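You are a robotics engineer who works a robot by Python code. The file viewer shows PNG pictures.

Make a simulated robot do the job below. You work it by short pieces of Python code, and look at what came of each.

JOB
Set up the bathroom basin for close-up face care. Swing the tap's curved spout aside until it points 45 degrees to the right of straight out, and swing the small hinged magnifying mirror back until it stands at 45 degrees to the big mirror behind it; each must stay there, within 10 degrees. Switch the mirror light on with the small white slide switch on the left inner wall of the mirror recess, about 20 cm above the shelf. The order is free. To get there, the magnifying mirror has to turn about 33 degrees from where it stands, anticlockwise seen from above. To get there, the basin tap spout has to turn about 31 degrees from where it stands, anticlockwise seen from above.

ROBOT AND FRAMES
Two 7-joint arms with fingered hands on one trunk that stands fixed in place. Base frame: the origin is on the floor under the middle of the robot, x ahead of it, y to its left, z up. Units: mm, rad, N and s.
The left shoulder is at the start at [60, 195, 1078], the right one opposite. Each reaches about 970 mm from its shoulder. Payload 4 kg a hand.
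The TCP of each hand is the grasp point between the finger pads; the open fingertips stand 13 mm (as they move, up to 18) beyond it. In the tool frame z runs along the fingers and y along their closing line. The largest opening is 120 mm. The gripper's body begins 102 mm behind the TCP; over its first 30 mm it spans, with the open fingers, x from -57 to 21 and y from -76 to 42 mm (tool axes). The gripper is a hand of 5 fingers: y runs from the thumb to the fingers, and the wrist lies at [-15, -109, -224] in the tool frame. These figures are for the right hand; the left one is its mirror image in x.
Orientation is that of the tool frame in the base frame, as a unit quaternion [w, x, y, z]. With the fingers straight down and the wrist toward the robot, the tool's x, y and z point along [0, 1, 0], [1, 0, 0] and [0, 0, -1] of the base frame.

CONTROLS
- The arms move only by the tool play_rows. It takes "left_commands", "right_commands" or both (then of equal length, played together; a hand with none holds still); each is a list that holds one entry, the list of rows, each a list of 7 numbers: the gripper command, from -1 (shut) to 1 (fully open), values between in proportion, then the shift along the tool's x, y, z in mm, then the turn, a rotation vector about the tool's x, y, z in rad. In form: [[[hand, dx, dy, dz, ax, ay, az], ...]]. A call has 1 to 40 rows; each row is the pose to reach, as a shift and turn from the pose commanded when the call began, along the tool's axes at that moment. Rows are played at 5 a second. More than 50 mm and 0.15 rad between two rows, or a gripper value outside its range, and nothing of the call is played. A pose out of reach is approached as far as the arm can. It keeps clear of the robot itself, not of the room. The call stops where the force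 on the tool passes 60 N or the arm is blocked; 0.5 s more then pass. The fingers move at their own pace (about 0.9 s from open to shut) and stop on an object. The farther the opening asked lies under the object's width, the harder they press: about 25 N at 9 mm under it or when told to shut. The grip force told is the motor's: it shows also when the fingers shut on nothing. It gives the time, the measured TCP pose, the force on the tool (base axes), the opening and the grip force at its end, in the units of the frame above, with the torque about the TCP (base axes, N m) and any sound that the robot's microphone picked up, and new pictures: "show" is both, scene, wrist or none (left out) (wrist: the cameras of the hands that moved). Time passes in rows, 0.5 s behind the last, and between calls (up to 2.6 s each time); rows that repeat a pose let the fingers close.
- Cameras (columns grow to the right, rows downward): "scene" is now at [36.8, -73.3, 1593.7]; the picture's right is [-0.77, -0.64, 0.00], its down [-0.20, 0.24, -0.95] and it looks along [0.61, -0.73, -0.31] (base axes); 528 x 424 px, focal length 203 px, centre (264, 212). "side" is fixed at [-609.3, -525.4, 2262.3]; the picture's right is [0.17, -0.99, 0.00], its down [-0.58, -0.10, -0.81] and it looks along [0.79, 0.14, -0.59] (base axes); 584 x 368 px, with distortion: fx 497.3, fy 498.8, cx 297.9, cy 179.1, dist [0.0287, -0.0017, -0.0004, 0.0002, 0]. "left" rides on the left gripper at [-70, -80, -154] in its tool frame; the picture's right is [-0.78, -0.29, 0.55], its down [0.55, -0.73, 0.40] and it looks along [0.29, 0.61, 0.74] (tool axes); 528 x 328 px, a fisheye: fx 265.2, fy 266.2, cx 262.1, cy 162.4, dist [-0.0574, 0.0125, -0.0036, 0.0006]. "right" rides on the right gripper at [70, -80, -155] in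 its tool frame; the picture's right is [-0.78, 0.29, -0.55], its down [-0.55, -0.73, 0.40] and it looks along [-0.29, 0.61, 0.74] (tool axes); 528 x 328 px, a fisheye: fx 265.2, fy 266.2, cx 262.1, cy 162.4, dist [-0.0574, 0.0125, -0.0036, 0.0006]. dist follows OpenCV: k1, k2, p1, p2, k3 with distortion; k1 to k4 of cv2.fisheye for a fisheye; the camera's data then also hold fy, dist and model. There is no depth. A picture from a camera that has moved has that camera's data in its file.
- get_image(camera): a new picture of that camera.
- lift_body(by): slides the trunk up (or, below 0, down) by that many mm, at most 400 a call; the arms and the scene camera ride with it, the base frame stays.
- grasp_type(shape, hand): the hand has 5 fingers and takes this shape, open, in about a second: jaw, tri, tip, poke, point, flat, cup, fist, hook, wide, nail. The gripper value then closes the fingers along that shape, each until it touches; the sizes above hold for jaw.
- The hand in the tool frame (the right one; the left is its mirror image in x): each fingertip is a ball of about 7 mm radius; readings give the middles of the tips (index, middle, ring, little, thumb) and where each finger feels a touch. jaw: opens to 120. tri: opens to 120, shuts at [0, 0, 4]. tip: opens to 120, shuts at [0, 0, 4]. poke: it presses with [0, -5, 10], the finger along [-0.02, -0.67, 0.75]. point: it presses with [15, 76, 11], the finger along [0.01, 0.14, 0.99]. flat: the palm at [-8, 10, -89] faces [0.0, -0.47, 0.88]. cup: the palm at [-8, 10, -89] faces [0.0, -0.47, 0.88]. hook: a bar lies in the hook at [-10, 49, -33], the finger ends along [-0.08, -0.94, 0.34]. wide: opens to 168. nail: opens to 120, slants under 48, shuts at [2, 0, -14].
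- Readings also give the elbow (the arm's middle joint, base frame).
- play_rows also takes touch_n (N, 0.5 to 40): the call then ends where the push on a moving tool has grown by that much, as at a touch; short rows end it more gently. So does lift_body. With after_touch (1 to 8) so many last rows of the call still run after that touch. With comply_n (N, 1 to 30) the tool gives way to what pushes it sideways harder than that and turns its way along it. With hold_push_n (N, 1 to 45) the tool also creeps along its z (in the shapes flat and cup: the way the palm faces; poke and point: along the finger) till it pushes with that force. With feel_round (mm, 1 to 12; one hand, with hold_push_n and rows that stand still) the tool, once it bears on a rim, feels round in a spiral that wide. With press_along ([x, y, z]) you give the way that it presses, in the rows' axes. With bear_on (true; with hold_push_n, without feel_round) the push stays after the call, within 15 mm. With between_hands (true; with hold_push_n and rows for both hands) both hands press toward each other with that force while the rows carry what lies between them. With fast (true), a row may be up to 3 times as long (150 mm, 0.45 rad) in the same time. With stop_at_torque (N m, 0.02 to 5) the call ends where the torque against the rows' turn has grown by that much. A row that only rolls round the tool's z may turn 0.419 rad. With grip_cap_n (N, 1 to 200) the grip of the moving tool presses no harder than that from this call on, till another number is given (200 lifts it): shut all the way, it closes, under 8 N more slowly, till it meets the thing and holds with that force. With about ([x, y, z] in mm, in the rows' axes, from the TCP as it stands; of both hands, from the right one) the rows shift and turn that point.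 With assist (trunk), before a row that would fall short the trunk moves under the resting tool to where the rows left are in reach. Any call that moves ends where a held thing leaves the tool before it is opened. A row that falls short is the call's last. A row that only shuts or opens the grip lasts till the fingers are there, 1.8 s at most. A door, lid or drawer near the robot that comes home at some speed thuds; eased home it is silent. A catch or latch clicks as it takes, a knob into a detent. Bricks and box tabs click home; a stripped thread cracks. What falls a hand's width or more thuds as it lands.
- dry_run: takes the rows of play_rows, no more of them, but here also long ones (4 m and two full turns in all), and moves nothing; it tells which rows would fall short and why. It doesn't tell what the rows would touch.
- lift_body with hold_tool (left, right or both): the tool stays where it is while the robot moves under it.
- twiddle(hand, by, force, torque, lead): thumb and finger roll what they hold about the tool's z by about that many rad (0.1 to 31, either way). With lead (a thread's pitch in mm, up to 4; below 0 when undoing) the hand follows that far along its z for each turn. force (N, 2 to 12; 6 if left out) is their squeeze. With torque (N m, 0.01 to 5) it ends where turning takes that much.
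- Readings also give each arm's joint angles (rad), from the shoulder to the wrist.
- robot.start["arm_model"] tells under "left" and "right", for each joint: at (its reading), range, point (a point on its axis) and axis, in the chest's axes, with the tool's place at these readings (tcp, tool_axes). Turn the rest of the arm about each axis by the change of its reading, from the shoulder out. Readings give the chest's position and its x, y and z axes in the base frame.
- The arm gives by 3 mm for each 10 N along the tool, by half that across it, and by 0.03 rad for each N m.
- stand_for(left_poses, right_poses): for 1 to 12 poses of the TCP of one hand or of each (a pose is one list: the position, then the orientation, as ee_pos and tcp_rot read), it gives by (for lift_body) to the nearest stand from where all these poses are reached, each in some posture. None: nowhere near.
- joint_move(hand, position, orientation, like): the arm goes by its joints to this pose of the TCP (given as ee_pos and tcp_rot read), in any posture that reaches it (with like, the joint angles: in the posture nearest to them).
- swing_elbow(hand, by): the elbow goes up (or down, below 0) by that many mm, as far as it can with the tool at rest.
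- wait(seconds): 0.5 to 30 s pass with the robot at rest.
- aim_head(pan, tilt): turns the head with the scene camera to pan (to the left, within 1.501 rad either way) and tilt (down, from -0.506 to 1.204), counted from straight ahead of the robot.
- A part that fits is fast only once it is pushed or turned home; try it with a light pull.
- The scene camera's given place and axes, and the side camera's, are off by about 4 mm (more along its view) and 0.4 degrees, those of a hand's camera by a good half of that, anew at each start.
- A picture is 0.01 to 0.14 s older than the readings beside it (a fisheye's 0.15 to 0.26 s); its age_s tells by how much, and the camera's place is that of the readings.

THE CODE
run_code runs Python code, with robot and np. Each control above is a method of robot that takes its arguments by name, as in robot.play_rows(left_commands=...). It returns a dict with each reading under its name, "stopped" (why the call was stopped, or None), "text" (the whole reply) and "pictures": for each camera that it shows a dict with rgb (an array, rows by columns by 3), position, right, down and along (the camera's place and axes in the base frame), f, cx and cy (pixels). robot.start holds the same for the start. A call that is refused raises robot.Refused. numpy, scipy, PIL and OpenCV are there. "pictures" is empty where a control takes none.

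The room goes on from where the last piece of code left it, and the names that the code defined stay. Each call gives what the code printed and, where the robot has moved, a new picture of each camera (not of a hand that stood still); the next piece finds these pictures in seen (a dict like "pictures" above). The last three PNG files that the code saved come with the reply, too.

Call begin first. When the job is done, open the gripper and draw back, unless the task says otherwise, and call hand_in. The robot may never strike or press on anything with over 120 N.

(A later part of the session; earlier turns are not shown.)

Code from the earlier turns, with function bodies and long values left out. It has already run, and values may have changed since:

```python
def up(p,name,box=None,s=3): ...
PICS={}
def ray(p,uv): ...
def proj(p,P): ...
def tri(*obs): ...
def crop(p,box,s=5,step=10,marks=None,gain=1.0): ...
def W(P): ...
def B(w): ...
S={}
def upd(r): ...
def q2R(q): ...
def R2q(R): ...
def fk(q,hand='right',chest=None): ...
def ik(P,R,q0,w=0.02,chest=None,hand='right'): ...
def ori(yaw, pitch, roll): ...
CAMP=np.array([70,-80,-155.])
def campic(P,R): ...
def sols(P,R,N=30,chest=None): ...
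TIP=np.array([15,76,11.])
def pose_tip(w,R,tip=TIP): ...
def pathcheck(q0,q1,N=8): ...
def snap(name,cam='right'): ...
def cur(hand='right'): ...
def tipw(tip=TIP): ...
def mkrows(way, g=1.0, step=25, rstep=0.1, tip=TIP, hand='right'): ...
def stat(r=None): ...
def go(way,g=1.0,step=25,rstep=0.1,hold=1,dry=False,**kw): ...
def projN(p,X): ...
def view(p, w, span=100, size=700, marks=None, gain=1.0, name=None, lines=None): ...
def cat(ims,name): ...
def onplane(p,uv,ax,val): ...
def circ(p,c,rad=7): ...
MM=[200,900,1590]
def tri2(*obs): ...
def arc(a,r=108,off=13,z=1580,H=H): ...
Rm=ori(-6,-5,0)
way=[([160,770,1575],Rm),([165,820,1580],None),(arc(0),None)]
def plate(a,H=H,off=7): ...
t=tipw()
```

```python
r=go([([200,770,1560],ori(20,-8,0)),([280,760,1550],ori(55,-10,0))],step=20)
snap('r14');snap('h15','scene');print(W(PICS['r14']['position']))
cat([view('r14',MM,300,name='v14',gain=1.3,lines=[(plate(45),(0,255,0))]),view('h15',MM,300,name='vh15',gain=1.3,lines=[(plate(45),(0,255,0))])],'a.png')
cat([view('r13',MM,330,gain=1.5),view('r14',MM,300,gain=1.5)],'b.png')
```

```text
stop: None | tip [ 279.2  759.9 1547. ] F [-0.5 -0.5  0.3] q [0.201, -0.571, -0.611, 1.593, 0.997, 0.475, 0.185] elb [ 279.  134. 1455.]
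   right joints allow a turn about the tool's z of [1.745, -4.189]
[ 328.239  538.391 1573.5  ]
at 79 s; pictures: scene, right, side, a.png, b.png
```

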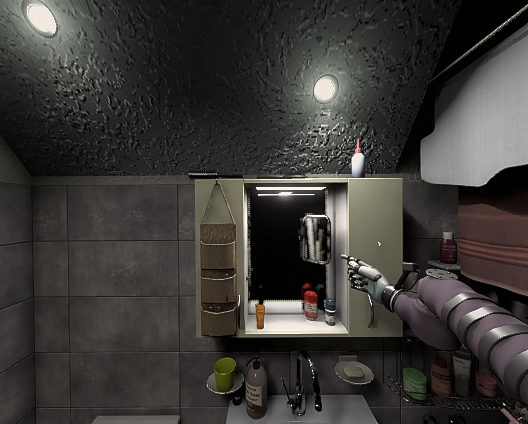

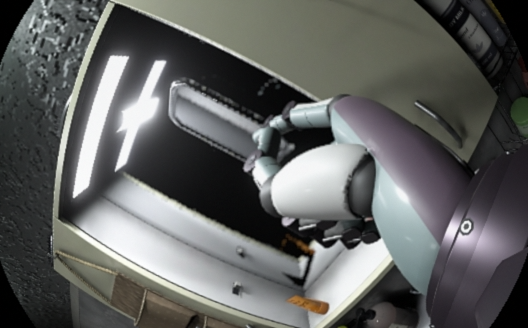

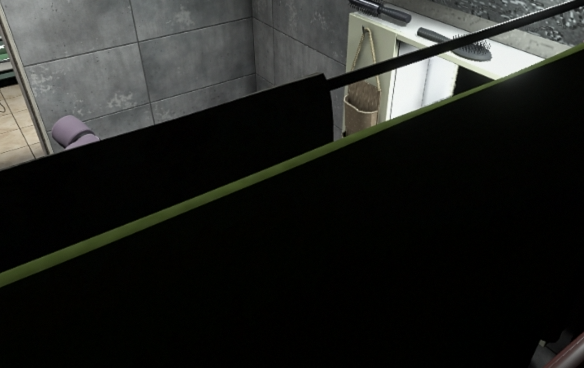

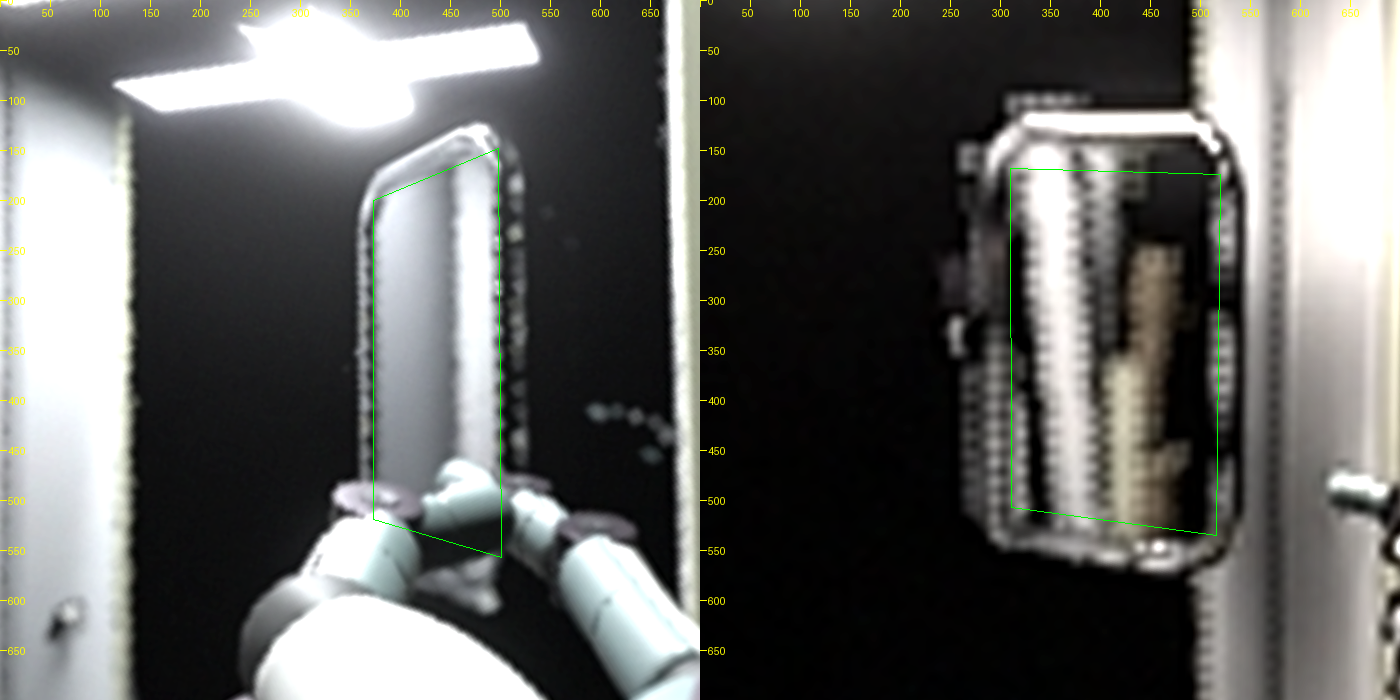

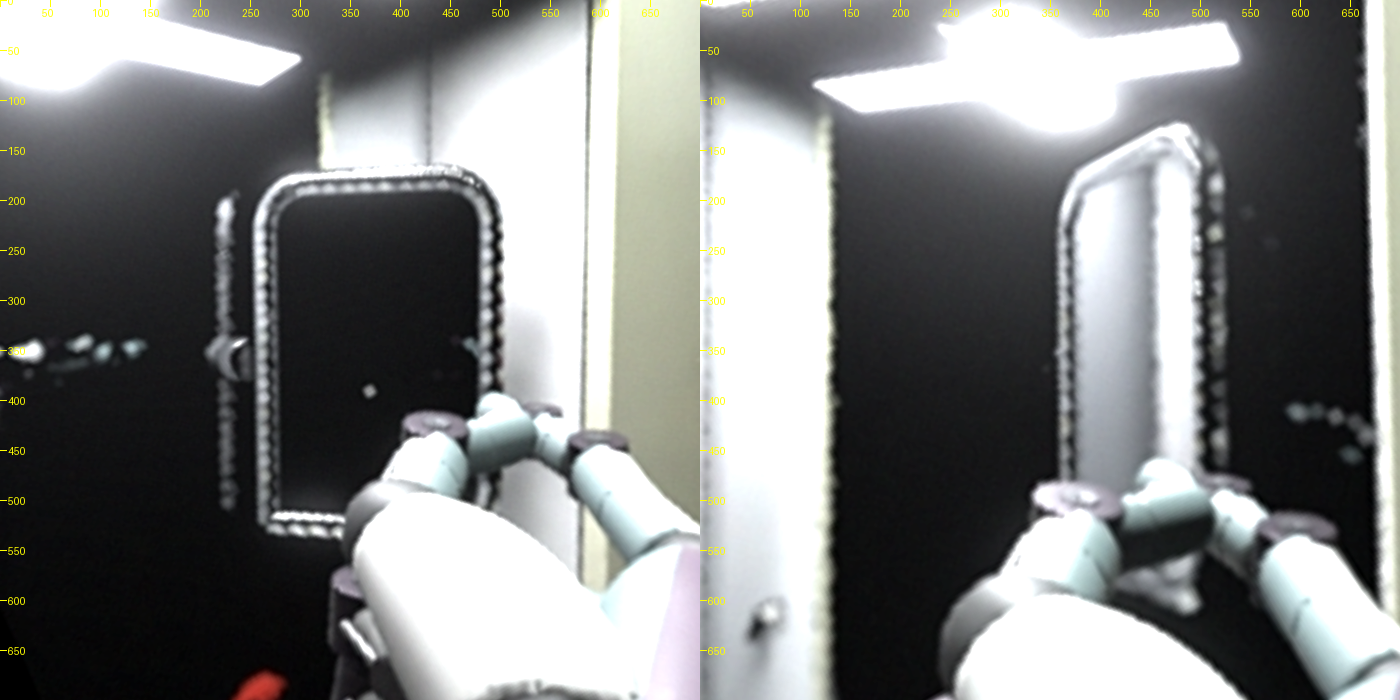

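```python
a,_=tri2(('v13',(478,300)),('v14',(492,300)));b,_=tri2(('v13',(277,300)),('v14',(377,300)))
print(a,b,np.linalg.norm(a-b),np.degrees(np.arctan2(a[0]-b[0],b[1]-a[1])))
TT=[170,860,1000]
cat([view('h7',TT,400,500,name='t7'),view('h8',TT,400,500,name='t8'),view('h1',TT,400,500,name='t1')],'a.png')
```

```text
[265.3 879.5] [194.1 957.2] 105.38847185532205 42.500427997982925
at 79 s; pictures: a.png
```

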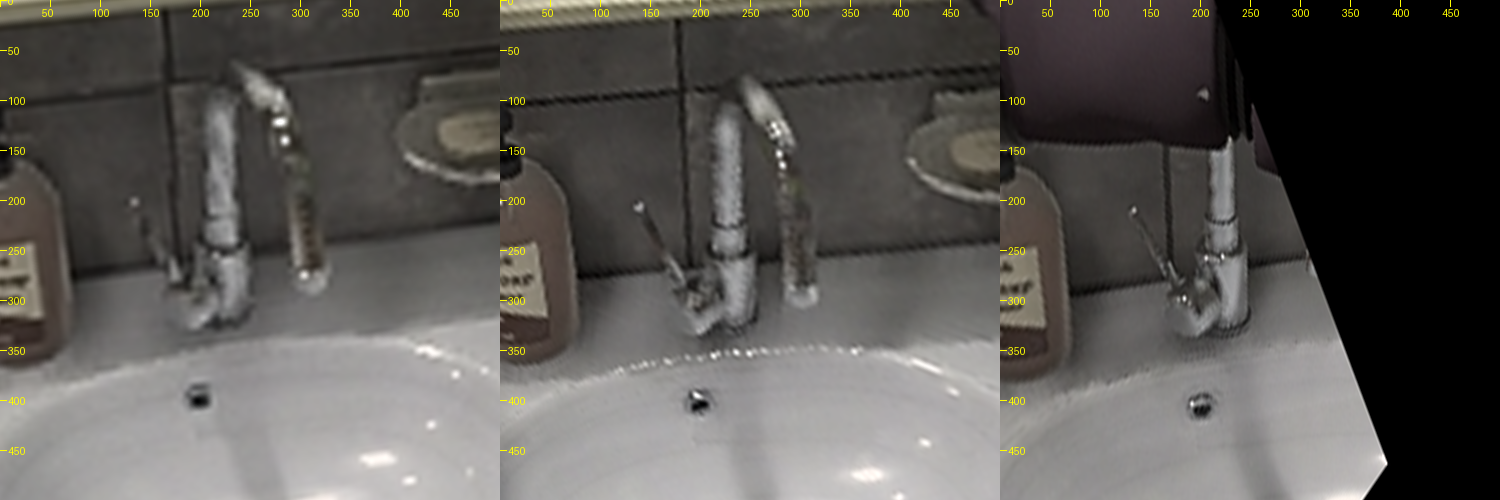

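```python
for nm,obs in {
 'lever tip':[('t7',(134,202)),('t8',(139,207)),('t1',(133,211))],
 'collar':[('t7',(224,243)),('t8',(230,255)),('t1',(222,245))],
 'overflow':[('t7',(199,396)),('t8',(199,401)),('t1',(201,405))],
 'outlet':[('t7',(311,283)),('t8',(300,297))],
 'apex':[('t7',(237,62)),('t8',(246,75))],
 'basin left corner':[('h7',(229,291)),('h1',(366.5,339.5))],
}.items():
    X,res=tri(*obs);print(nm,W(X).round(1),res)
for z in (860,900):print([onplane('h7',uv,2,z).round() for uv in[(229,291),(296,320),(361,289),(236,242),(338,242)]])
for w,o_ in [([200,680,1230],(45,25,0)),([60,700,1200],(10,25,0)),([130,760,1080],(0,20,0))]:
    R_=ori(*o_);P_=pose_tip(w,R_)
    for dz in (0,-200):
        ch=np.array(S['chest position'])+[0,0,dz]
        q,e=ik(P_,R_,S['right_joint angles'],chest=ch,w=0.005);pts=fk(q,chest=ch)[2];print(dz,q.round(2),round(e,3),W(pts[3]).round(),W(pts[5]).round(),W(P_+R_@CAMP).round())
```

```text
lever tip [  83.8  892.1 1031.3] [array([1.1, 5. ]), array([-1.6, -5.1]), array([0.7, 0. ])]
collar [ 150.7  860.8 1004.2] [array([1.5, 4.7]), array([-4.7, -8.3]), array([3.8, 3.3])]
overflow [121.3 827.2 871.8] [array([0.8, 3.4]), array([-2.5, -5.6]), array([2.1, 2. ])]
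outlet [ 188.5  726.7 1070.7] [array([1.6, 3.9]), array([-1.4, -4. ])]
apex [ 168.5  888.8 1151.3] [array([3.2, 5.8]), array([-3. , -5.9])]
basin left corner [-135.9  657.3  879.6] [array([0.2, 0.2]), array([-0.2, -0.5])]
[array([-141.,  673.,  860.]), array([147., 539., 860.]), array([466., 686., 860.]), array([-150., 1017.,  860.]), array([ 462., 1019.,  860.])]
[array([-133.,  643.,  900.]), array([140., 516., 900.]), array([443., 655., 900.]), array([-141.,  969.,  900.]), array([440., 971., 900.])]
0 [ 0.67 -0.61 -0.42  2.34  1.69  0.23 -0.93] 0.0 [ 211.   90. 1480.] [ 226.  395. 1299.] [ 177.  484. 1348.]
-200 [ 1.14 -0.74  0.17  1.98  0.61  0.49  0.57] 0.0 [  94.   62. 1291.] [ 226.  395. 1300.] [ 177.  484. 1348.]
0 [-0.2   0.02 -0.24  2.16  1.41 -1.33  0.27] 0.0 [ 151.  297. 1488.] [ -82.  451. 1269.] [ -71.  553. 1318.]
-200 [-0.07 -0.2   0.06  1.8   1.58 -1.45 -0.34] 0.0 [ 205.  244. 1289.] [ -82.  451. 1269.] [ -71.  553. 1318.]
0 [-0.17  0.49 -0.58  2.03  1.31 -1.15  0.76] 0.0 [  24.  381. 1441.] [ -54.  535. 1130.] [ -25.  628. 1186.]
-200 [-0.12  0.   -0.3   1.9   1.41 -1.32  0.11] 0.0 [ 159.  297. 1286.] [ -54.  535. 1130.] [ -25.  628. 1186.]
at 79 s; pictures: none, as the robot has not moved
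```

```python
r=go([([260,660,1520],ori(50,5,0))],step=20)
r=upd(robot.lift_body(by=-180));stat(r)
way=[([280,650,1230],ori(42,42,0))]
go(way,dry=True)
r=go(way,step=15,touch_n=5)
snap('r15');print(W(PICS['r15']['position']))
r=upd(robot.aim_head(pan=-0.9,tilt=0.45));PICS['h16']=r['pictures']['scene']
TT=[170,820,1050]
cat([view('r15',TT,400,name='v15',gain=1.6),view('h16',TT,400,name='vh16',gain=1.6)],'a.png')
```

```text
stop: None | tip [ 260.6  661.4 1520.2] F [0.6 0.7 0.5] q [0.747, -0.759, -0.229, 1.831, 0.766, 0.55, 0.417] elb [ 188.   39. 1470.]
   right joints allow a turn about the tool's z of [2.094, -4.538]
stop: None | tip [ 261.1  659.2 1341. ] F [-1.1 -0.1 -0.3] q [0.752, -0.759, -0.227, 1.831, 0.77, 0.552, 0.415] elb [ 187.   39. 1293.]
every row is in reach
right fingertips at the last pose, as now bent (base frame): [[262.0, -659.0, 1230.0], [196.0, -569.0, 1260.0], [182.0, -566.0, 1253.0], [170.0, -567.0, 1247.0], [241.0, -629.0, 1256.0]]
stop: None | tip [ 280.3  650.9 1226.7] F [ 0.7 -0.7  0. ] q [1.239, -0.705, 0.096, 1.866, 0.356, 0.719, 0.56] elb [  83.   83. 1318.]
   right joints allow a turn about the tool's z of [1.92, -3.491]
[ 220.334  487.479 1376.8  ]
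at 91 s; pictures: scene, right, left, side, a.png
```

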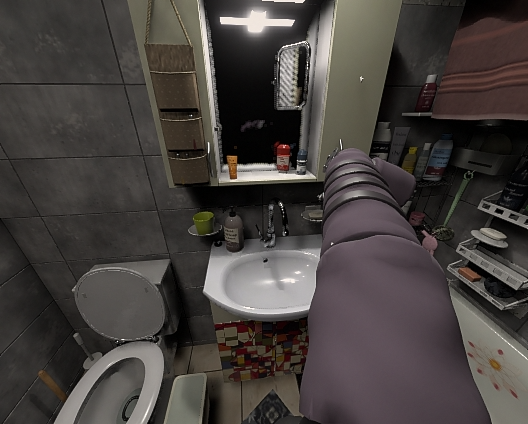

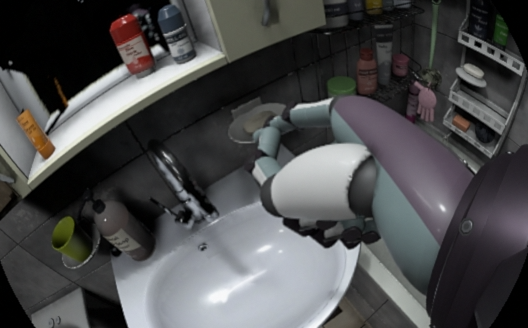

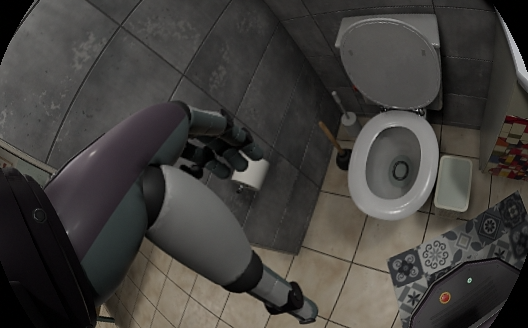

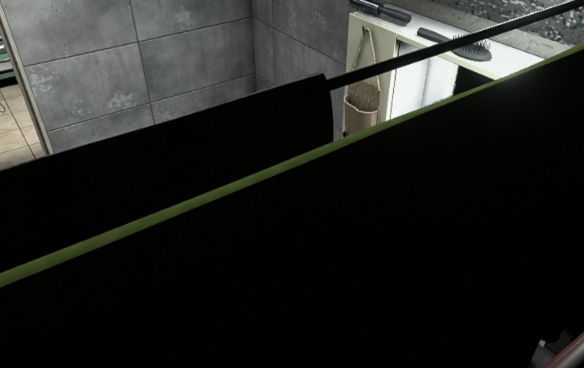

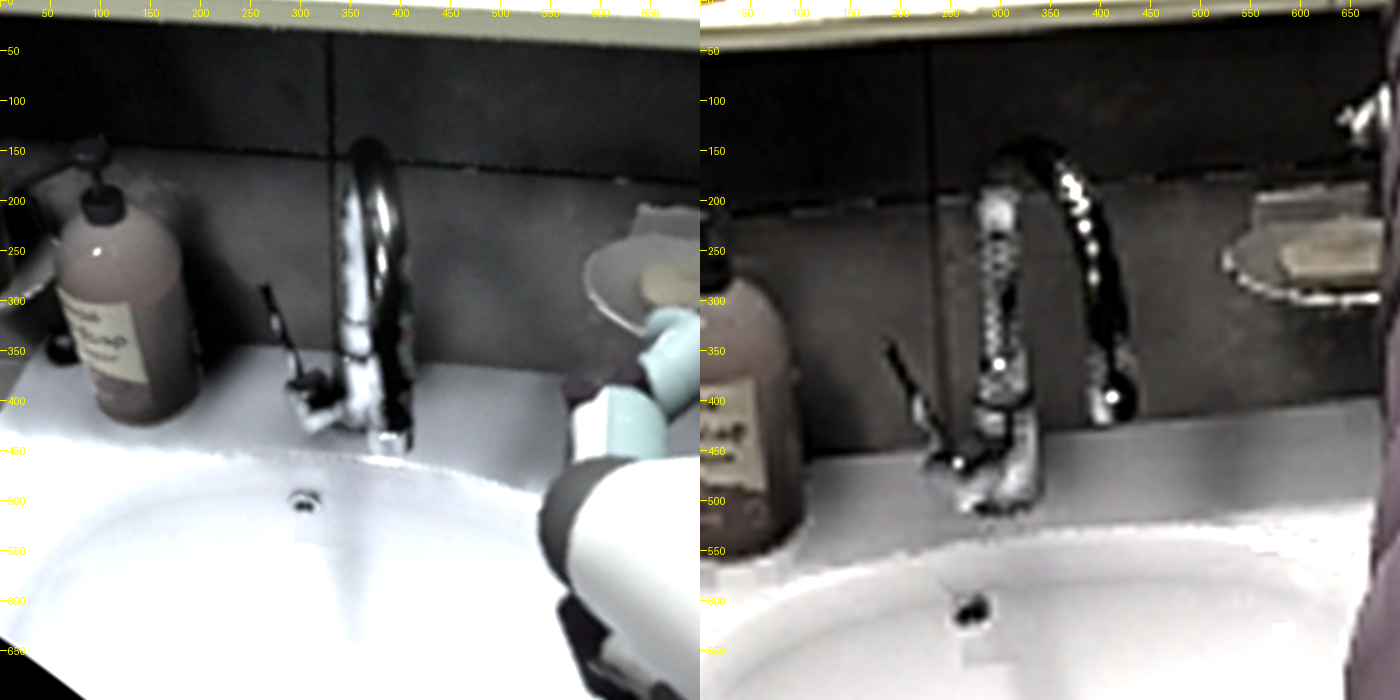

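```python
way=[([160,640,1230],ori(15,40,0)),([90,650,1190],ori(-10,38,0))]
go(way,dry=True)
r=go(way,step=15,touch_n=5)
snap('r16');print(W(PICS['r16']['position']))
cat([view('r16',TT,400,name='v16',gain=1.8),view('r15',TT,400,gain=1.8)],'a.png')
```

```text
every row is in reach
right fingertips at the last pose, as now bent (base frame): [[397.0, -523.0, 1193.0], [426.0, -415.0, 1220.0], [420.0, -402.0, 1211.0], [413.0, -393.0, 1205.0], [407.0, -487.0, 1218.0]]
stop: None | tip [  88.3  651.  1192.8] F [-0.2  0.4 -0.1] q [2.046, -1.272, 1.031, 1.782, 0.084, 1.016, 2.11] elb [-186.  151. 1190.]
   right joints allow a turn about the tool's z of [1.396, -6.283]
[ -80.398  589.374 1334.9  ]
at 101 s; pictures: scene, right, side, a.png
```

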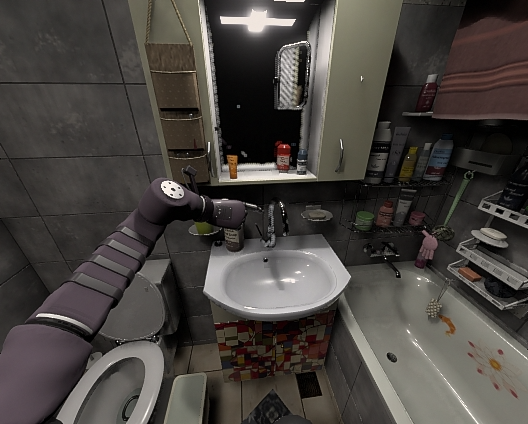

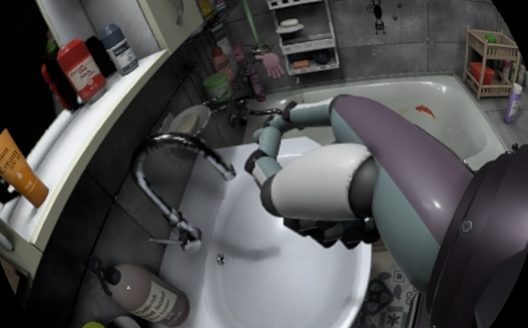

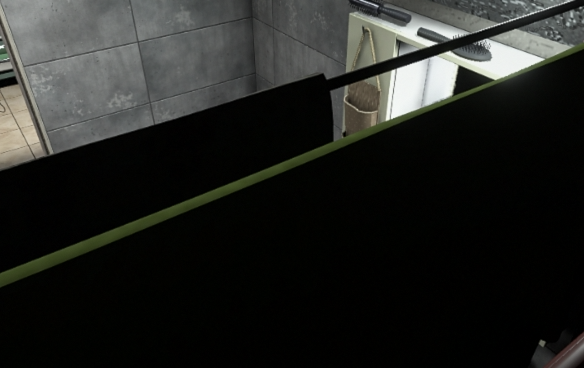

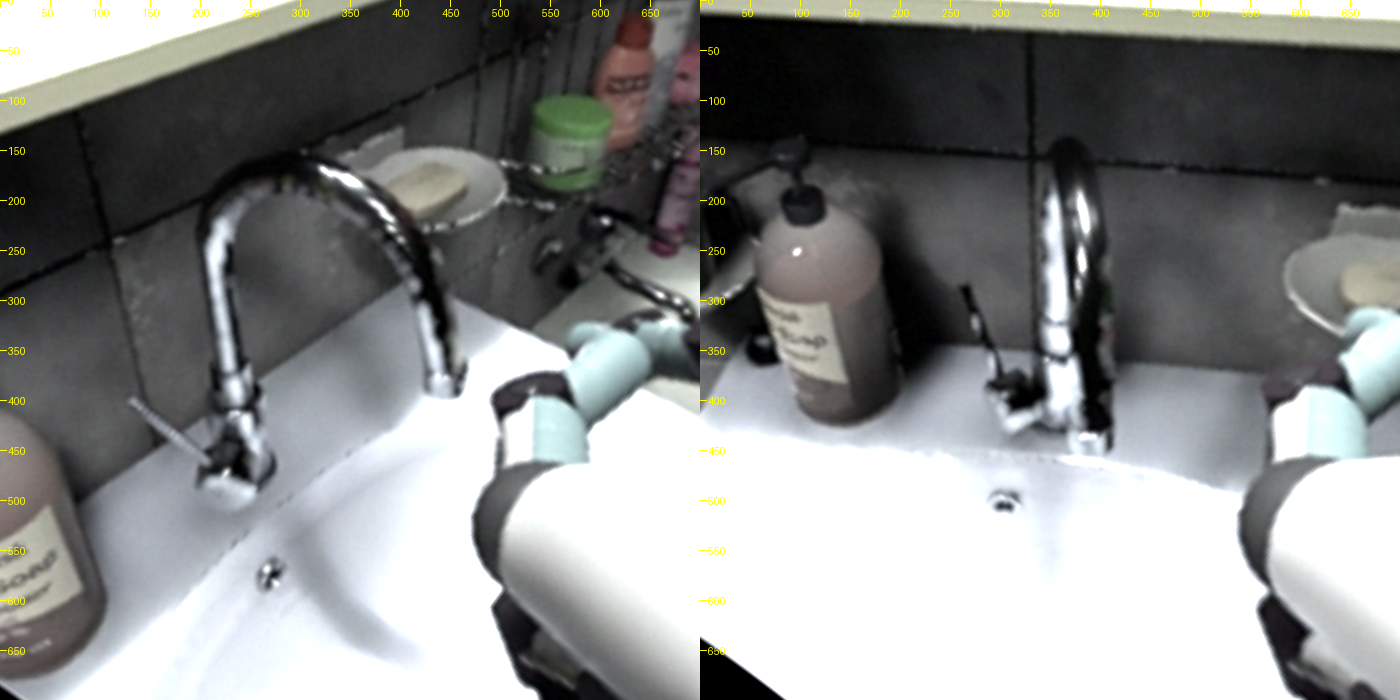

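```python
for nm,obs in {
 'lever tip':[('v15',(265,287)),('v16',(132,401))],
 'overflow':[('v15',(305,501)),('v16',(271,574))],
 'outlet':[('v15',(391,444)),('v16',(445,385))],
 'outlet h':[('v15',(391,444)),('v16',(445,385)),('vh16',(412,412))],
 'collar':[('v15',(359,318)),('v16',(233,365))],
 'collar2':[('v15',(361,348)),('v16',(237,398))],
}.items():
    X,res=tri(*obs);print(nm,W(X).round(1),res)
print('riser',tri2(('v15',(357,270)),('v16',(224,300)),('vh16',(298,300))),tri2(('v15',(357,270)),('v16',(224,300))))
def onspout(p,uv,A,a):
    o,d=ray(PICS[p],uv);o=W(o);d=W(d);a=np.radians(a);N=np.array([np.cos(a),np.sin(a),0]);t=(np.r_[A,0]-o)@N/(d@N);X=o+t*d
    return np.array([(X[:2]-A)@[np.sin(a),-np.cos(a)],X[2]])
A,_=tri2(('v15',(357,270)),('v16',(224,300)))
for uv in [(233,365),(224,300),(216,240),(228,198),(260,175),(300,170),(350,185),(395,220),(422,265),(436,320),(442,360),(445,385)]:print(uv,onspout('v16',uv,A,14).round())
```

```text
lever tip [ 90.  935.4 991.1] [array([-0. ,  0.2]), array([-0.1, -0.2])]
overflow [127.7 861.1 835.4] [array([-0.3,  1. ]), array([-0.5, -1. ])]
outlet [ 200.3  772.2 1030.3] [array([ 0.6, -2. ]), array([0.9, 1.8])]
outlet h [ 198.3  771.3 1033. ] [array([-3.3, -4.3]), array([0.4, 0.9]), array([4.2, 2.4])]
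collar [161.7 921.1 983.6] [array([ 0.1, -0.4]), array([0.2, 0.4])]
collar2 [162.9 923.4 950.7] [array([-0.1,  0.4]), array([-0.2, -0.4])]
riser (array([158.4, 919.3]), [1.7, 1.1, -2.6]) (array([160. , 919.8]), [0.0, -0.0])
(233, 365) [  1. 986.]
(224, 300) [   0. 1041.]
(216, 240) [  -0. 1085.]
(228, 198) [  13. 1117.]
(260, 175) [  36. 1137.]
(300, 170) [  62. 1147.]
(350, 185) [  92. 1145.]
(395, 220) [ 118. 1132.]
(422, 265) [ 134. 1110.]
(436, 320) [ 145. 1078.]
(442, 360) [ 150. 1052.]
(445, 385) [ 153. 1035.]
at 101 s; pictures: none, as the robot has not moved
```

```python
A=np.array([161,921.]);TUBE=np.array([15,91.5,-11.5])
def sp(a,r=148,z=1064,psi=None):
    R=ori((a+6) if psi is None else psi,15,0);t=np.radians(a)
    c=np.r_[A+r*np.array([np.sin(t),-np.cos(t)]),z]
    return (W(B(c)+R@(TIP-TUBE)),R)
way=[(np.array([130,670,1120]),ori(15,22,0)),sp(4,215,psi=18),sp(4,148,psi=18)]
go(way+[sp(a) for a in (14,25,35,45)],dry=True)
r=go(way[:2],step=15,touch_n=4)
r=go(way[2:],step=6,touch_n=2)
snap('r17');snap('h17','scene')
PROF=[(0,950),(0,1085),(13,1117),(36,1137),(62,1147),(92,1145),(118,1132),(134,1110),(145,1078),(150,1052),(153,1032)]
def spout(a):
    t=np.radians(a);return [np.r_[A+r*np.array([np.sin(t),-np.cos(t)]),z] for r,z in PROF]
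cat([view('r17',TT,350,gain=1.8,lines=[(spout(14),(0,255,0))]),view('h17',TT,400,gain=1.8,lines=[(spout(14),(0,255,0))])],'a.png')
```

```text
every row is in reach
right fingertips at the last pose, as now bent (base frame): [[403.0, -748.0, 1060.0], [318.0, -671.0, 1055.0], [308.0, -670.0, 1042.0], [300.0, -672.0, 1032.0], [368.0, -723.0, 1074.0]]
stop: None | tip [ 156.3  716.8 1060.5] F [0.5 0.5 0. ] q [2.04, -1.021, 1.272, 2.468, 0.421, -0.436, 1.834] elb [-138.  181. 1247.]
   right joints allow a turn about the tool's z of [3.665, -0.873]
stop: None | tip [ 151.9  785.7 1060.1] F [0.3 0.6 1.1] q [2.238, -0.99, 1.374, 2.26, 0.44, -0.394, 1.817] elb [-143.  240. 1234.]
   right joints allow a turn about the tool's z of [3.665, -5.76]
at 112 s; pictures: scene, right, side, a.png
```

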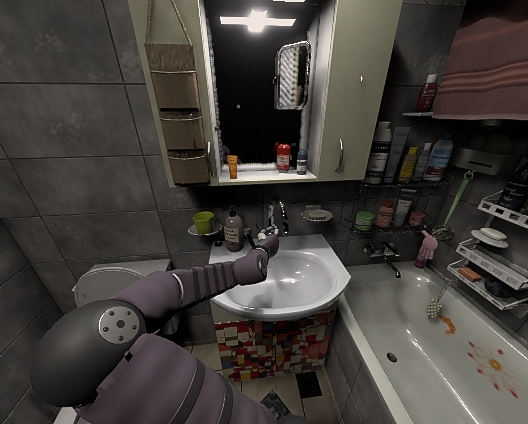

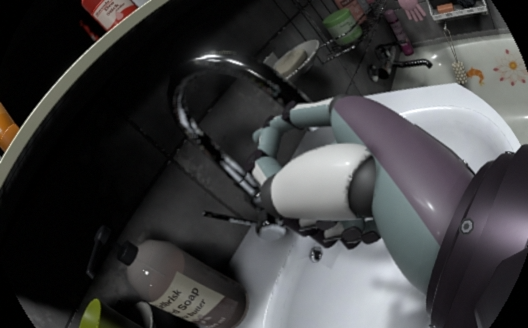

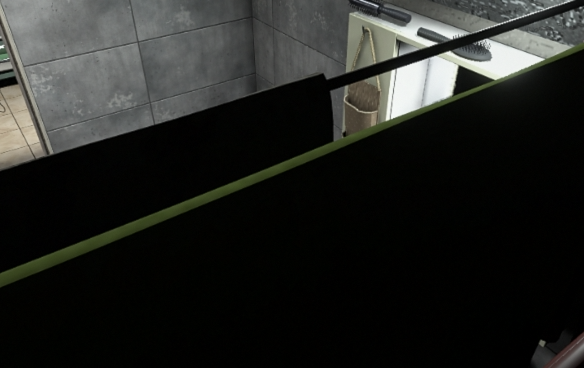

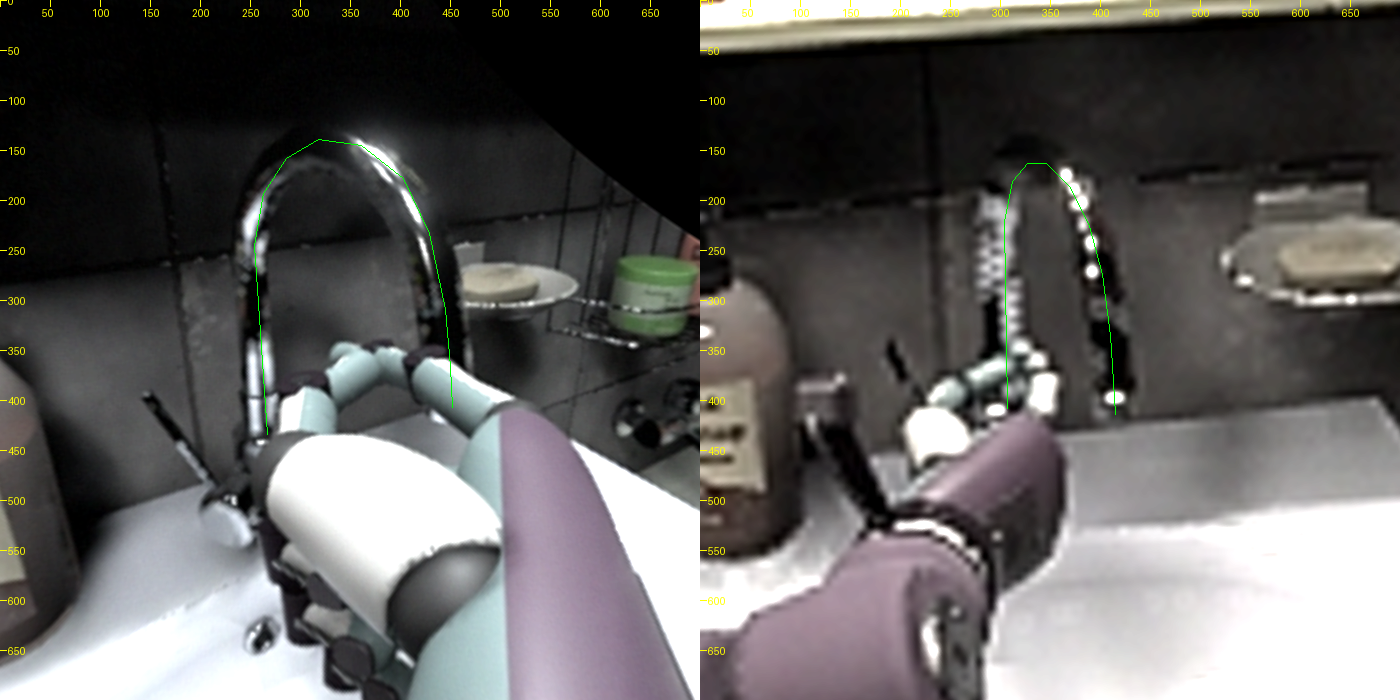

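```python
way=[sp(a,psi=max(18,a+4)) for a in np.arange(6,28.1,2)]
r=go(way,step=6,touch_n=8);print(S['right_fingertips'][0],W(S['right_moment']))
snap('r18');snap('h18','scene')
cat([view('r18',TT,350,gain=1.8,lines=[(spout(28),(0,255,0))]),view('h18',TT,400,gain=1.8,lines=[(spout(28),(0,255,0))])],'a.png')
```

```text
stop: None | tip [ 205.5  796.3 1057.4] F [-0.1 -0.1  0.1] q [1.869, -0.354, 0.99, 2.344, 0.012, -0.637, 1.477] elb [  75.  246. 1327.]
   right joints allow a turn about the tool's z of [3.316, -5.236]
[14.6, 73.7, 3.8] [ 0.035 -0.007 -0.01 ]
at 117 s; pictures: scene, right, side, a.png
```

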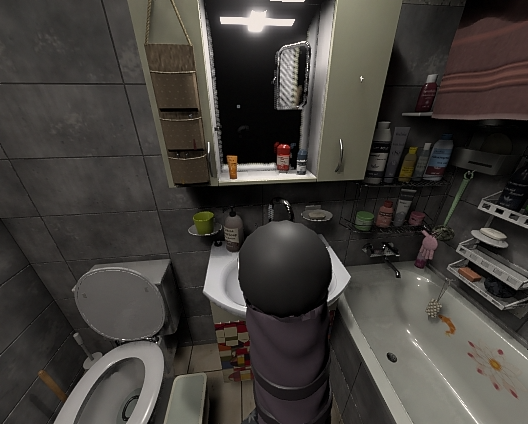

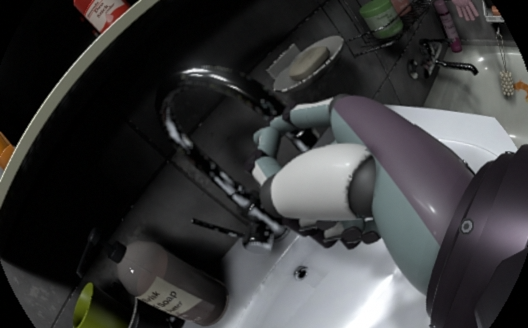

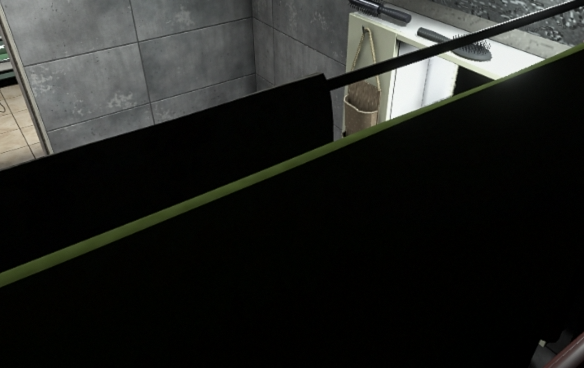

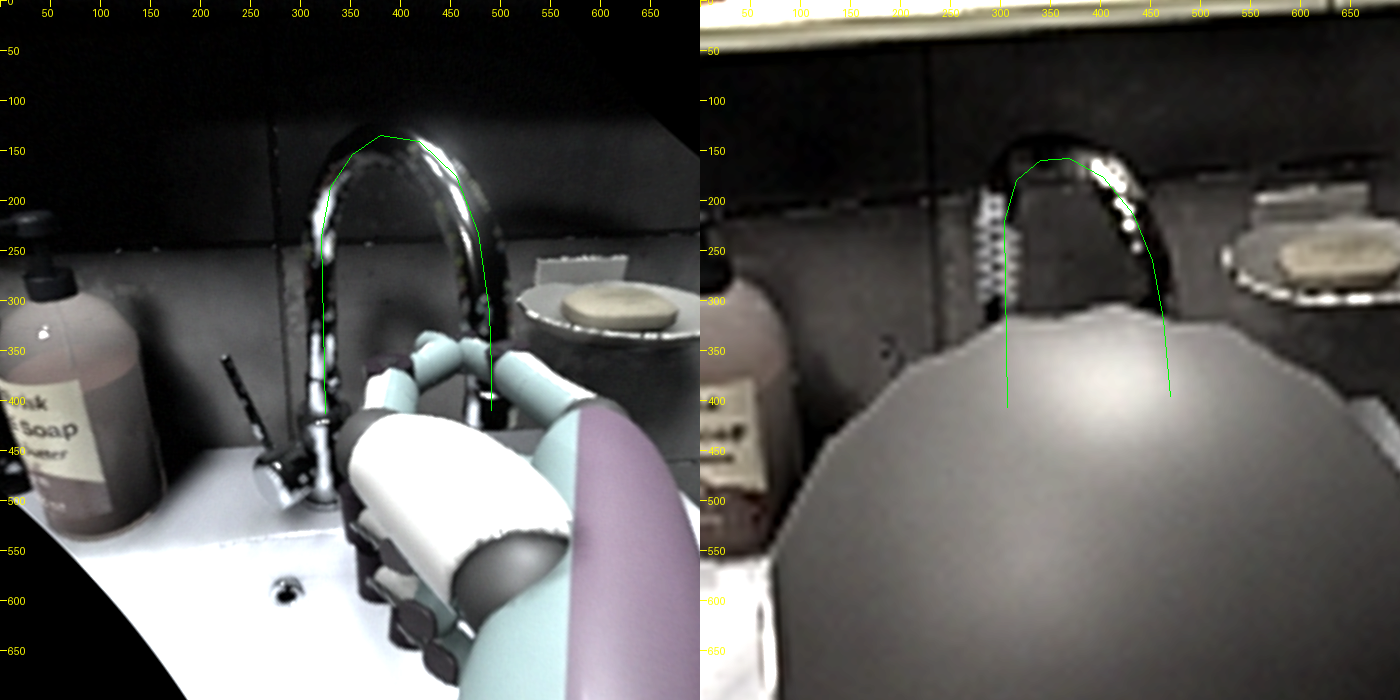

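```python
way=[sp(a,psi=a+4) for a in np.arange(29.5,45.6,1)]
r=go(way,step=6,touch_n=8);print(S['right_fingertips'][0])
snap('r19')
r=go([sp(40,psi=48),sp(40,230,psi=48)],step=8,touch_n=4)
snap('r20');snap('h19','scene')
cat([view('r19',TT,400,gain=1.8,lines=[(spout(45),(0,255,0))]),view('r20',TT,400,gain=1.8,name='v20',lines=[(spout(45),(0,255,0))])],'a.png')
```

```text
stop: None | tip [ 245.   814.2 1060.4] F [-1.3 -0.   0.5] q [1.785, -0.147, 0.574, 2.265, -0.866, -0.836, 1.887] elb [ 154.  273. 1313.]
   right_touch [[14.6, 79.9, -10.6], None, None, None, None]
   right joints allow a turn about the tool's z of [0.524, -5.411]
[13.1, 75.0, 3.7]
stop: None | tip [ 285.1  743.9 1060.4] F [0.7 0.1 0.8] q [1.848, -0.253, 0.401, 2.407, -1.016, -1.019, 1.97] elb [ 128.  253. 1326.]
   right joints allow a turn about the tool's z of [0.524, -5.411]
at 126 s; pictures: scene, right, side, a.png
```

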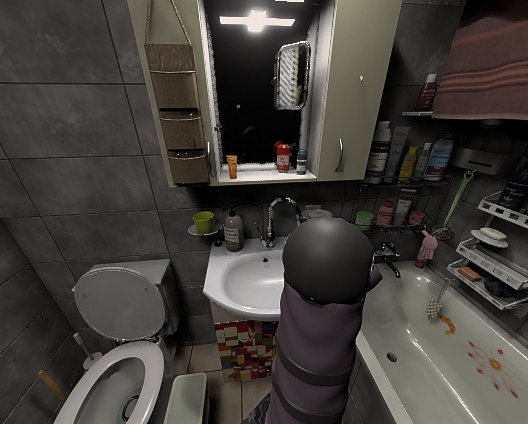

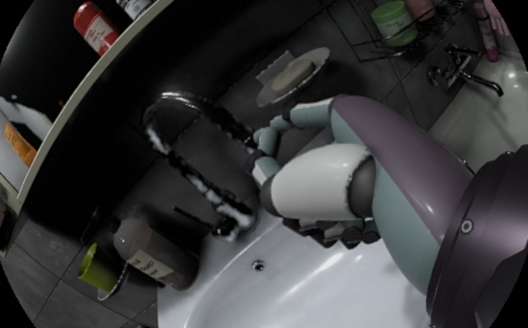

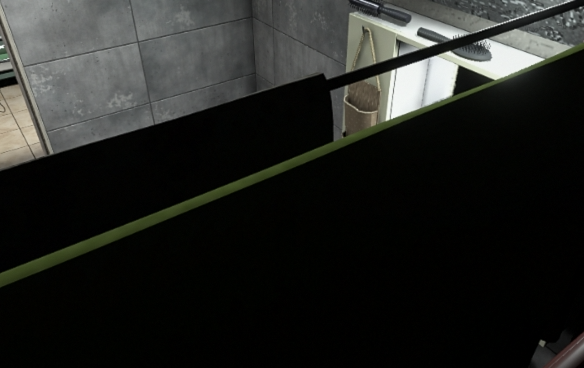

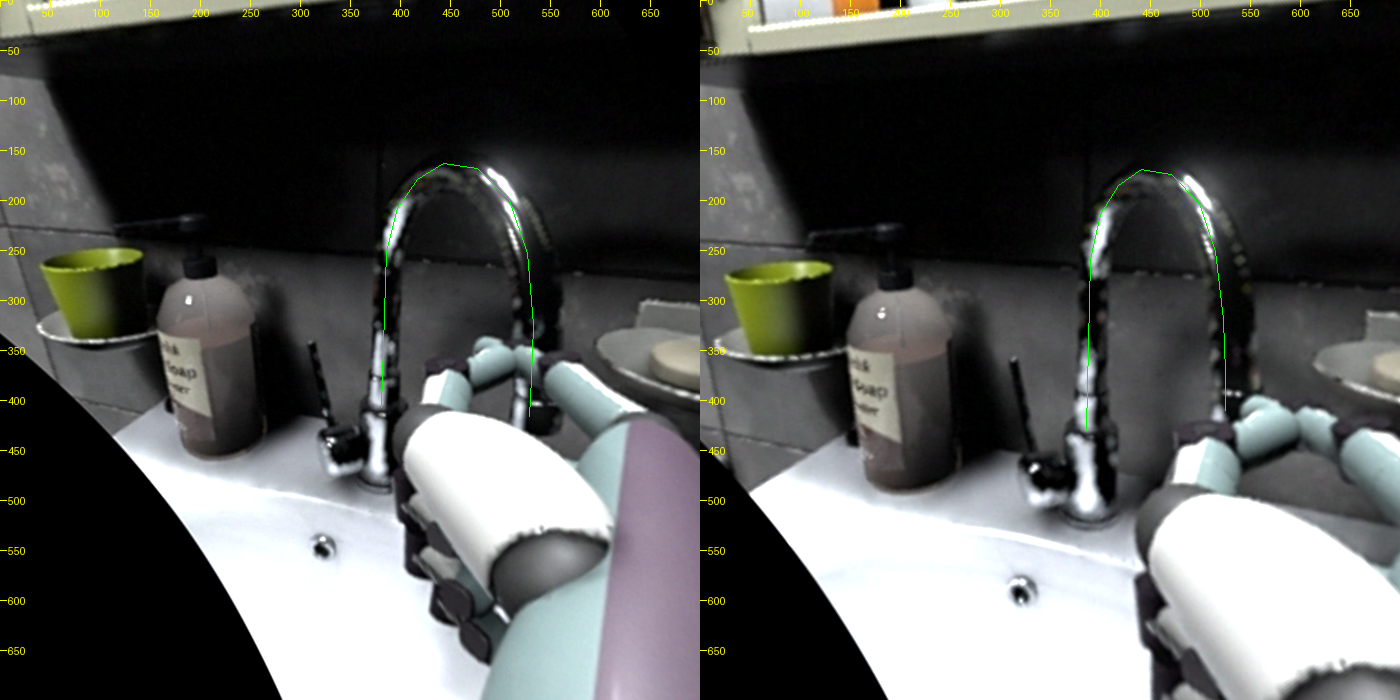

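```python
way=[([300,690,1130],ori(45,25,0)),([300,650,1230],ori(35,42,0))]
go(way,dry=True)
r=go(way,step=12,touch_n=5)
snap('r21');snap('h20','scene')
cat([view('r21',TT,400,gain=1.8,name='v21',lines=[(spout(45),(0,255,0))]),view('r19',TT,400,gain=1.8,name='v19')],'a.png')
```

```text
every row is in reach
right fingertips at the last pose, as now bent (base frame): [[244.0, -670.0, 1229.0], [190.0, -573.0, 1260.0], [177.0, -569.0, 1253.0], [165.0, -568.0, 1247.0], [228.0, -638.0, 1256.0]]
stop: None | tip [ 301.6  648.1 1230.4] F [-0.1 -0.9 -0.5] q [2.004, -0.789, 0.112, 2.122, -1.986, -0.984, 2.93] elb [ -39.  178. 1304.]
   right joints allow a turn about the tool's z of [0.0, -3.84]
at 134 s; pictures: scene, right, side, a.png
```

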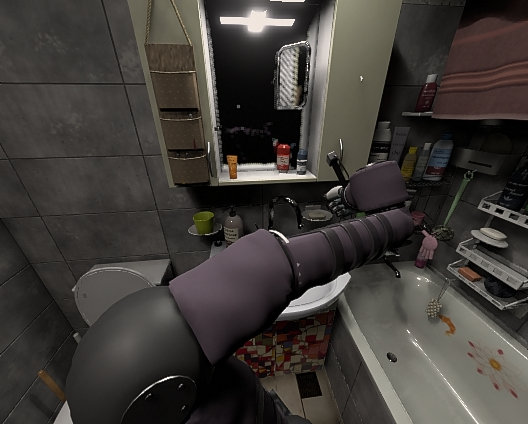

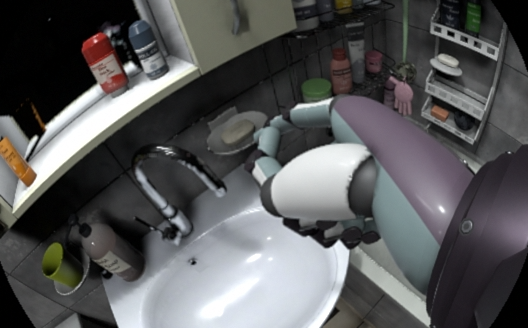

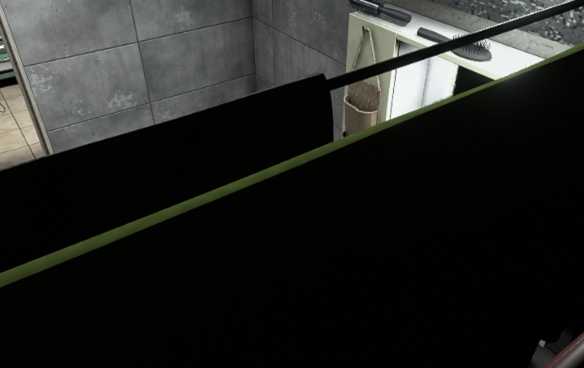

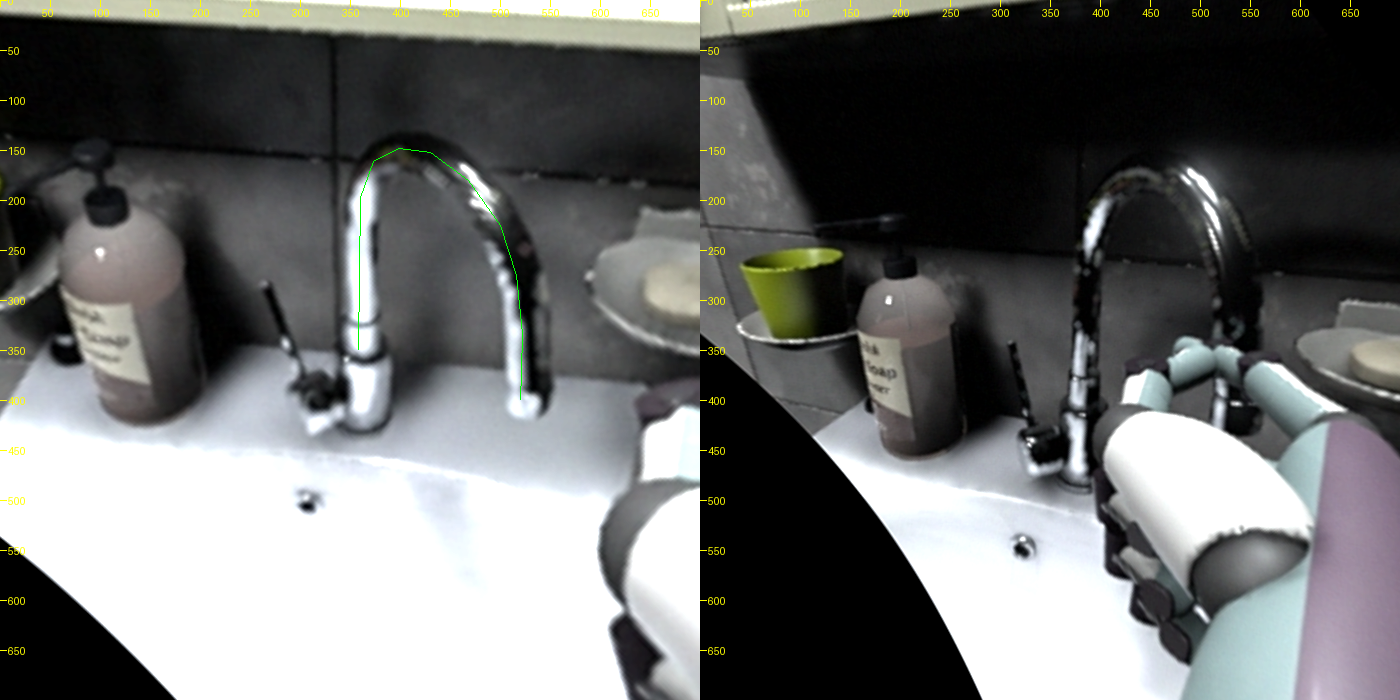

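```python
X,res=tri(('v21',(527,404)),('v19',(537,420)));o_=W(X)
C,res2=tri(('v21',(363,347)),('v19',(381,403)));c_=W(C)
print(o_,res,c_,res2)
for c in (A,c_[:2]):print(np.degrees(np.arctan2(o_[0]-c[0],c[1]-o_[1])),np.linalg.norm(o_[:2]-c))
print(onplane('v21',(527,404),2,1031))
way=[([150,600,1280],ori(35,25,0)),([-50,560,1280],ori(45,25,20))]
go(way,dry=True)
pathcheck(S['right_joint angles'],robot.start['right_joint angles'])
```

```text
[ 272.683  809.108 1033.162] [array([-0.2, -0. ]), array([0.2, 0. ])] [164.467 912.182 961.205] [array([-1.5,  0.8]), array([ 1.4, -0.6])]
44.94632211931365 158.09138519258366
46.393915787243536 149.44869511737215
[ 273.107  811.11  1031.   ]
right hand would fall short: row 5, 6, 7, 8, 9, 10, 11, 12, 13, 14, 15, 16, 17 (row 5: joint 1, 7 at its end (1 is at the shoulder); short by 11.0 mm and 0.017 rad; another posture of the arm reaches the last pose; with assist the robot looks for a place from which the rows are in reach)
right fingertips at the last pose, as now bent (base frame): [[430.0, -359.0, 1278.0], [342.0, -287.0, 1262.0], [331.0, -290.0, 1251.0], [321.0, -295.0, 1243.0], [397.0, -330.0, 1288.0]]
0.0 tcp [ 251.  588. 1224.] hand min [ 177.  441. 1173.] max [ 363.  660. 1394.] elb [ -41.  180. 1306.] wr [ 263.  380. 1361.]
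0.12 tcp [ 238.  644. 1255.] hand min [ 168.  498. 1191.] max [ 355.  720. 1395.] elb [  13.  153. 1322.] wr [ 264.  419. 1359.]
0.25 tcp [ 213.  697. 1275.] hand min [ 148.  537. 1201.] max [ 331.  771. 1390.] elb [  67.  145. 1330.] wr [ 249.  464. 1355.]
0.38 tcp [ 171.  742. 1278.] hand min [ 111.  573. 1202.] max [ 287.  815. 1396.] elb [ 115.  154. 1332.] wr [ 215.  508. 1351.]
0.5 tcp [ 107.  772. 1264.] hand min [  50.  602. 1191.] max [ 221.  848. 1387.] elb [ 152.  176. 1328.] wr [ 161.  544. 1347.]
0.62 tcp [  18.  777. 1236.] hand min [ -30.  609. 1170.] max [ 128.  857. 1367.] elb [ 172.  208. 1323.] wr [  88.  565. 1347.]
0.75 tcp [ -87.  742. 1200.] hand min [-120.  582. 1150.] max [  16.  834. 1338.] elb [ 175.  242. 1318.] wr [   2.  564. 1350.]
0.88 tcp [-190.  661. 1166.] hand min [-249.  512. 1137.] max [ -90.  765. 1306.] elb [ 161.  271. 1314.] wr [ -91.  534. 1356.]
1.0 tcp [-268.  541. 1141.] hand min [-349.  406. 1129.] max [-173.  644. 1295.] elb [ 133.  290. 1313.] wr [-179.  474. 1364.]
at 134 s; pictures: scene, side
```

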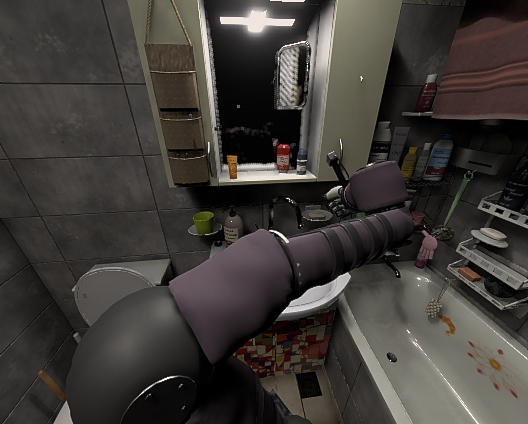

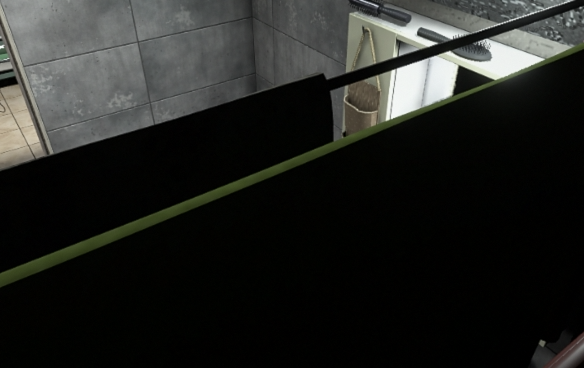

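```python
for w,o_ in [([300,560,1300],(60,20,0)),([280,540,1330],(70,10,10)),([330,560,1300],(45,20,0)),([250,520,1330],(80,10,20))]:
    print(w,o_);go([(w,ori(*o_))],dry=True)
    R_=ori(*o_);P_=pose_tip(w,R_);q,e=ik(P_,R_,S['right_joint angles'],w=0.005);pts=fk(q)[2];print('  ',q.round(2),W(pts[3]).round(),W(pts[5]).round())
```

```text
[300, 560, 1300] (60, 20, 0)
every row is in reach
right fingertips at the last pose, as now bent (base frame): [[183.0, -607.0, 1298.0], [87.0, -544.0, 1300.0], [76.0, -545.0, 1288.0], [68.0, -548.0, 1279.0], [147.0, -587.0, 1315.0]]
   [ 1.79 -0.55 -0.31  2.01 -1.85 -1.6   2.69] [  56.  170. 1331.] [ 403.  288. 1350.]
[280, 540, 1330] (70, 10, 10)
every row is in reach
right fingertips at the last pose, as now bent (base frame): [[183.0, -579.0, 1327.0], [78.0, -539.0, 1302.0], [71.0, -544.0, 1288.0], [66.0, -549.0, 1278.0], [140.0, -566.0, 1334.0]]
   [ 1.74 -0.44 -0.34  2.03 -1.69 -1.85  2.53] [  91.  185. 1333.] [ 442.  294. 1309.]
[330, 560, 1300] (45, 20, 0)
every row is in reach
right fingertips at the last pose, as now bent (base frame): [[162.0, -628.0, 1298.0], [85.0, -542.0, 1300.0], [74.0, -540.0, 1288.0], [66.0, -541.0, 1278.0], [132.0, -599.0, 1315.0]]
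   [ 1.83 -0.68 -0.27  2.13 -1.82 -1.35  2.78] [  12.  153. 1322.] [ 360.  271. 1350.]
[250, 520, 1330] (80, 10, 20)
every row is in reach
right fingertips at the last pose, as now bent (base frame): [[190.0, -544.0, 1327.0], [83.0, -531.0, 1289.0], [78.0, -539.0, 1276.0], [75.0, -547.0, 1266.0], [146.0, -540.0, 1329.0]]
   [ 1.5  -0.4  -0.48  2.03 -1.73 -1.96  2.33] [ 125.  172. 1332.] [ 459.  318. 1280.]
at 134 s; pictures: scene, side
```

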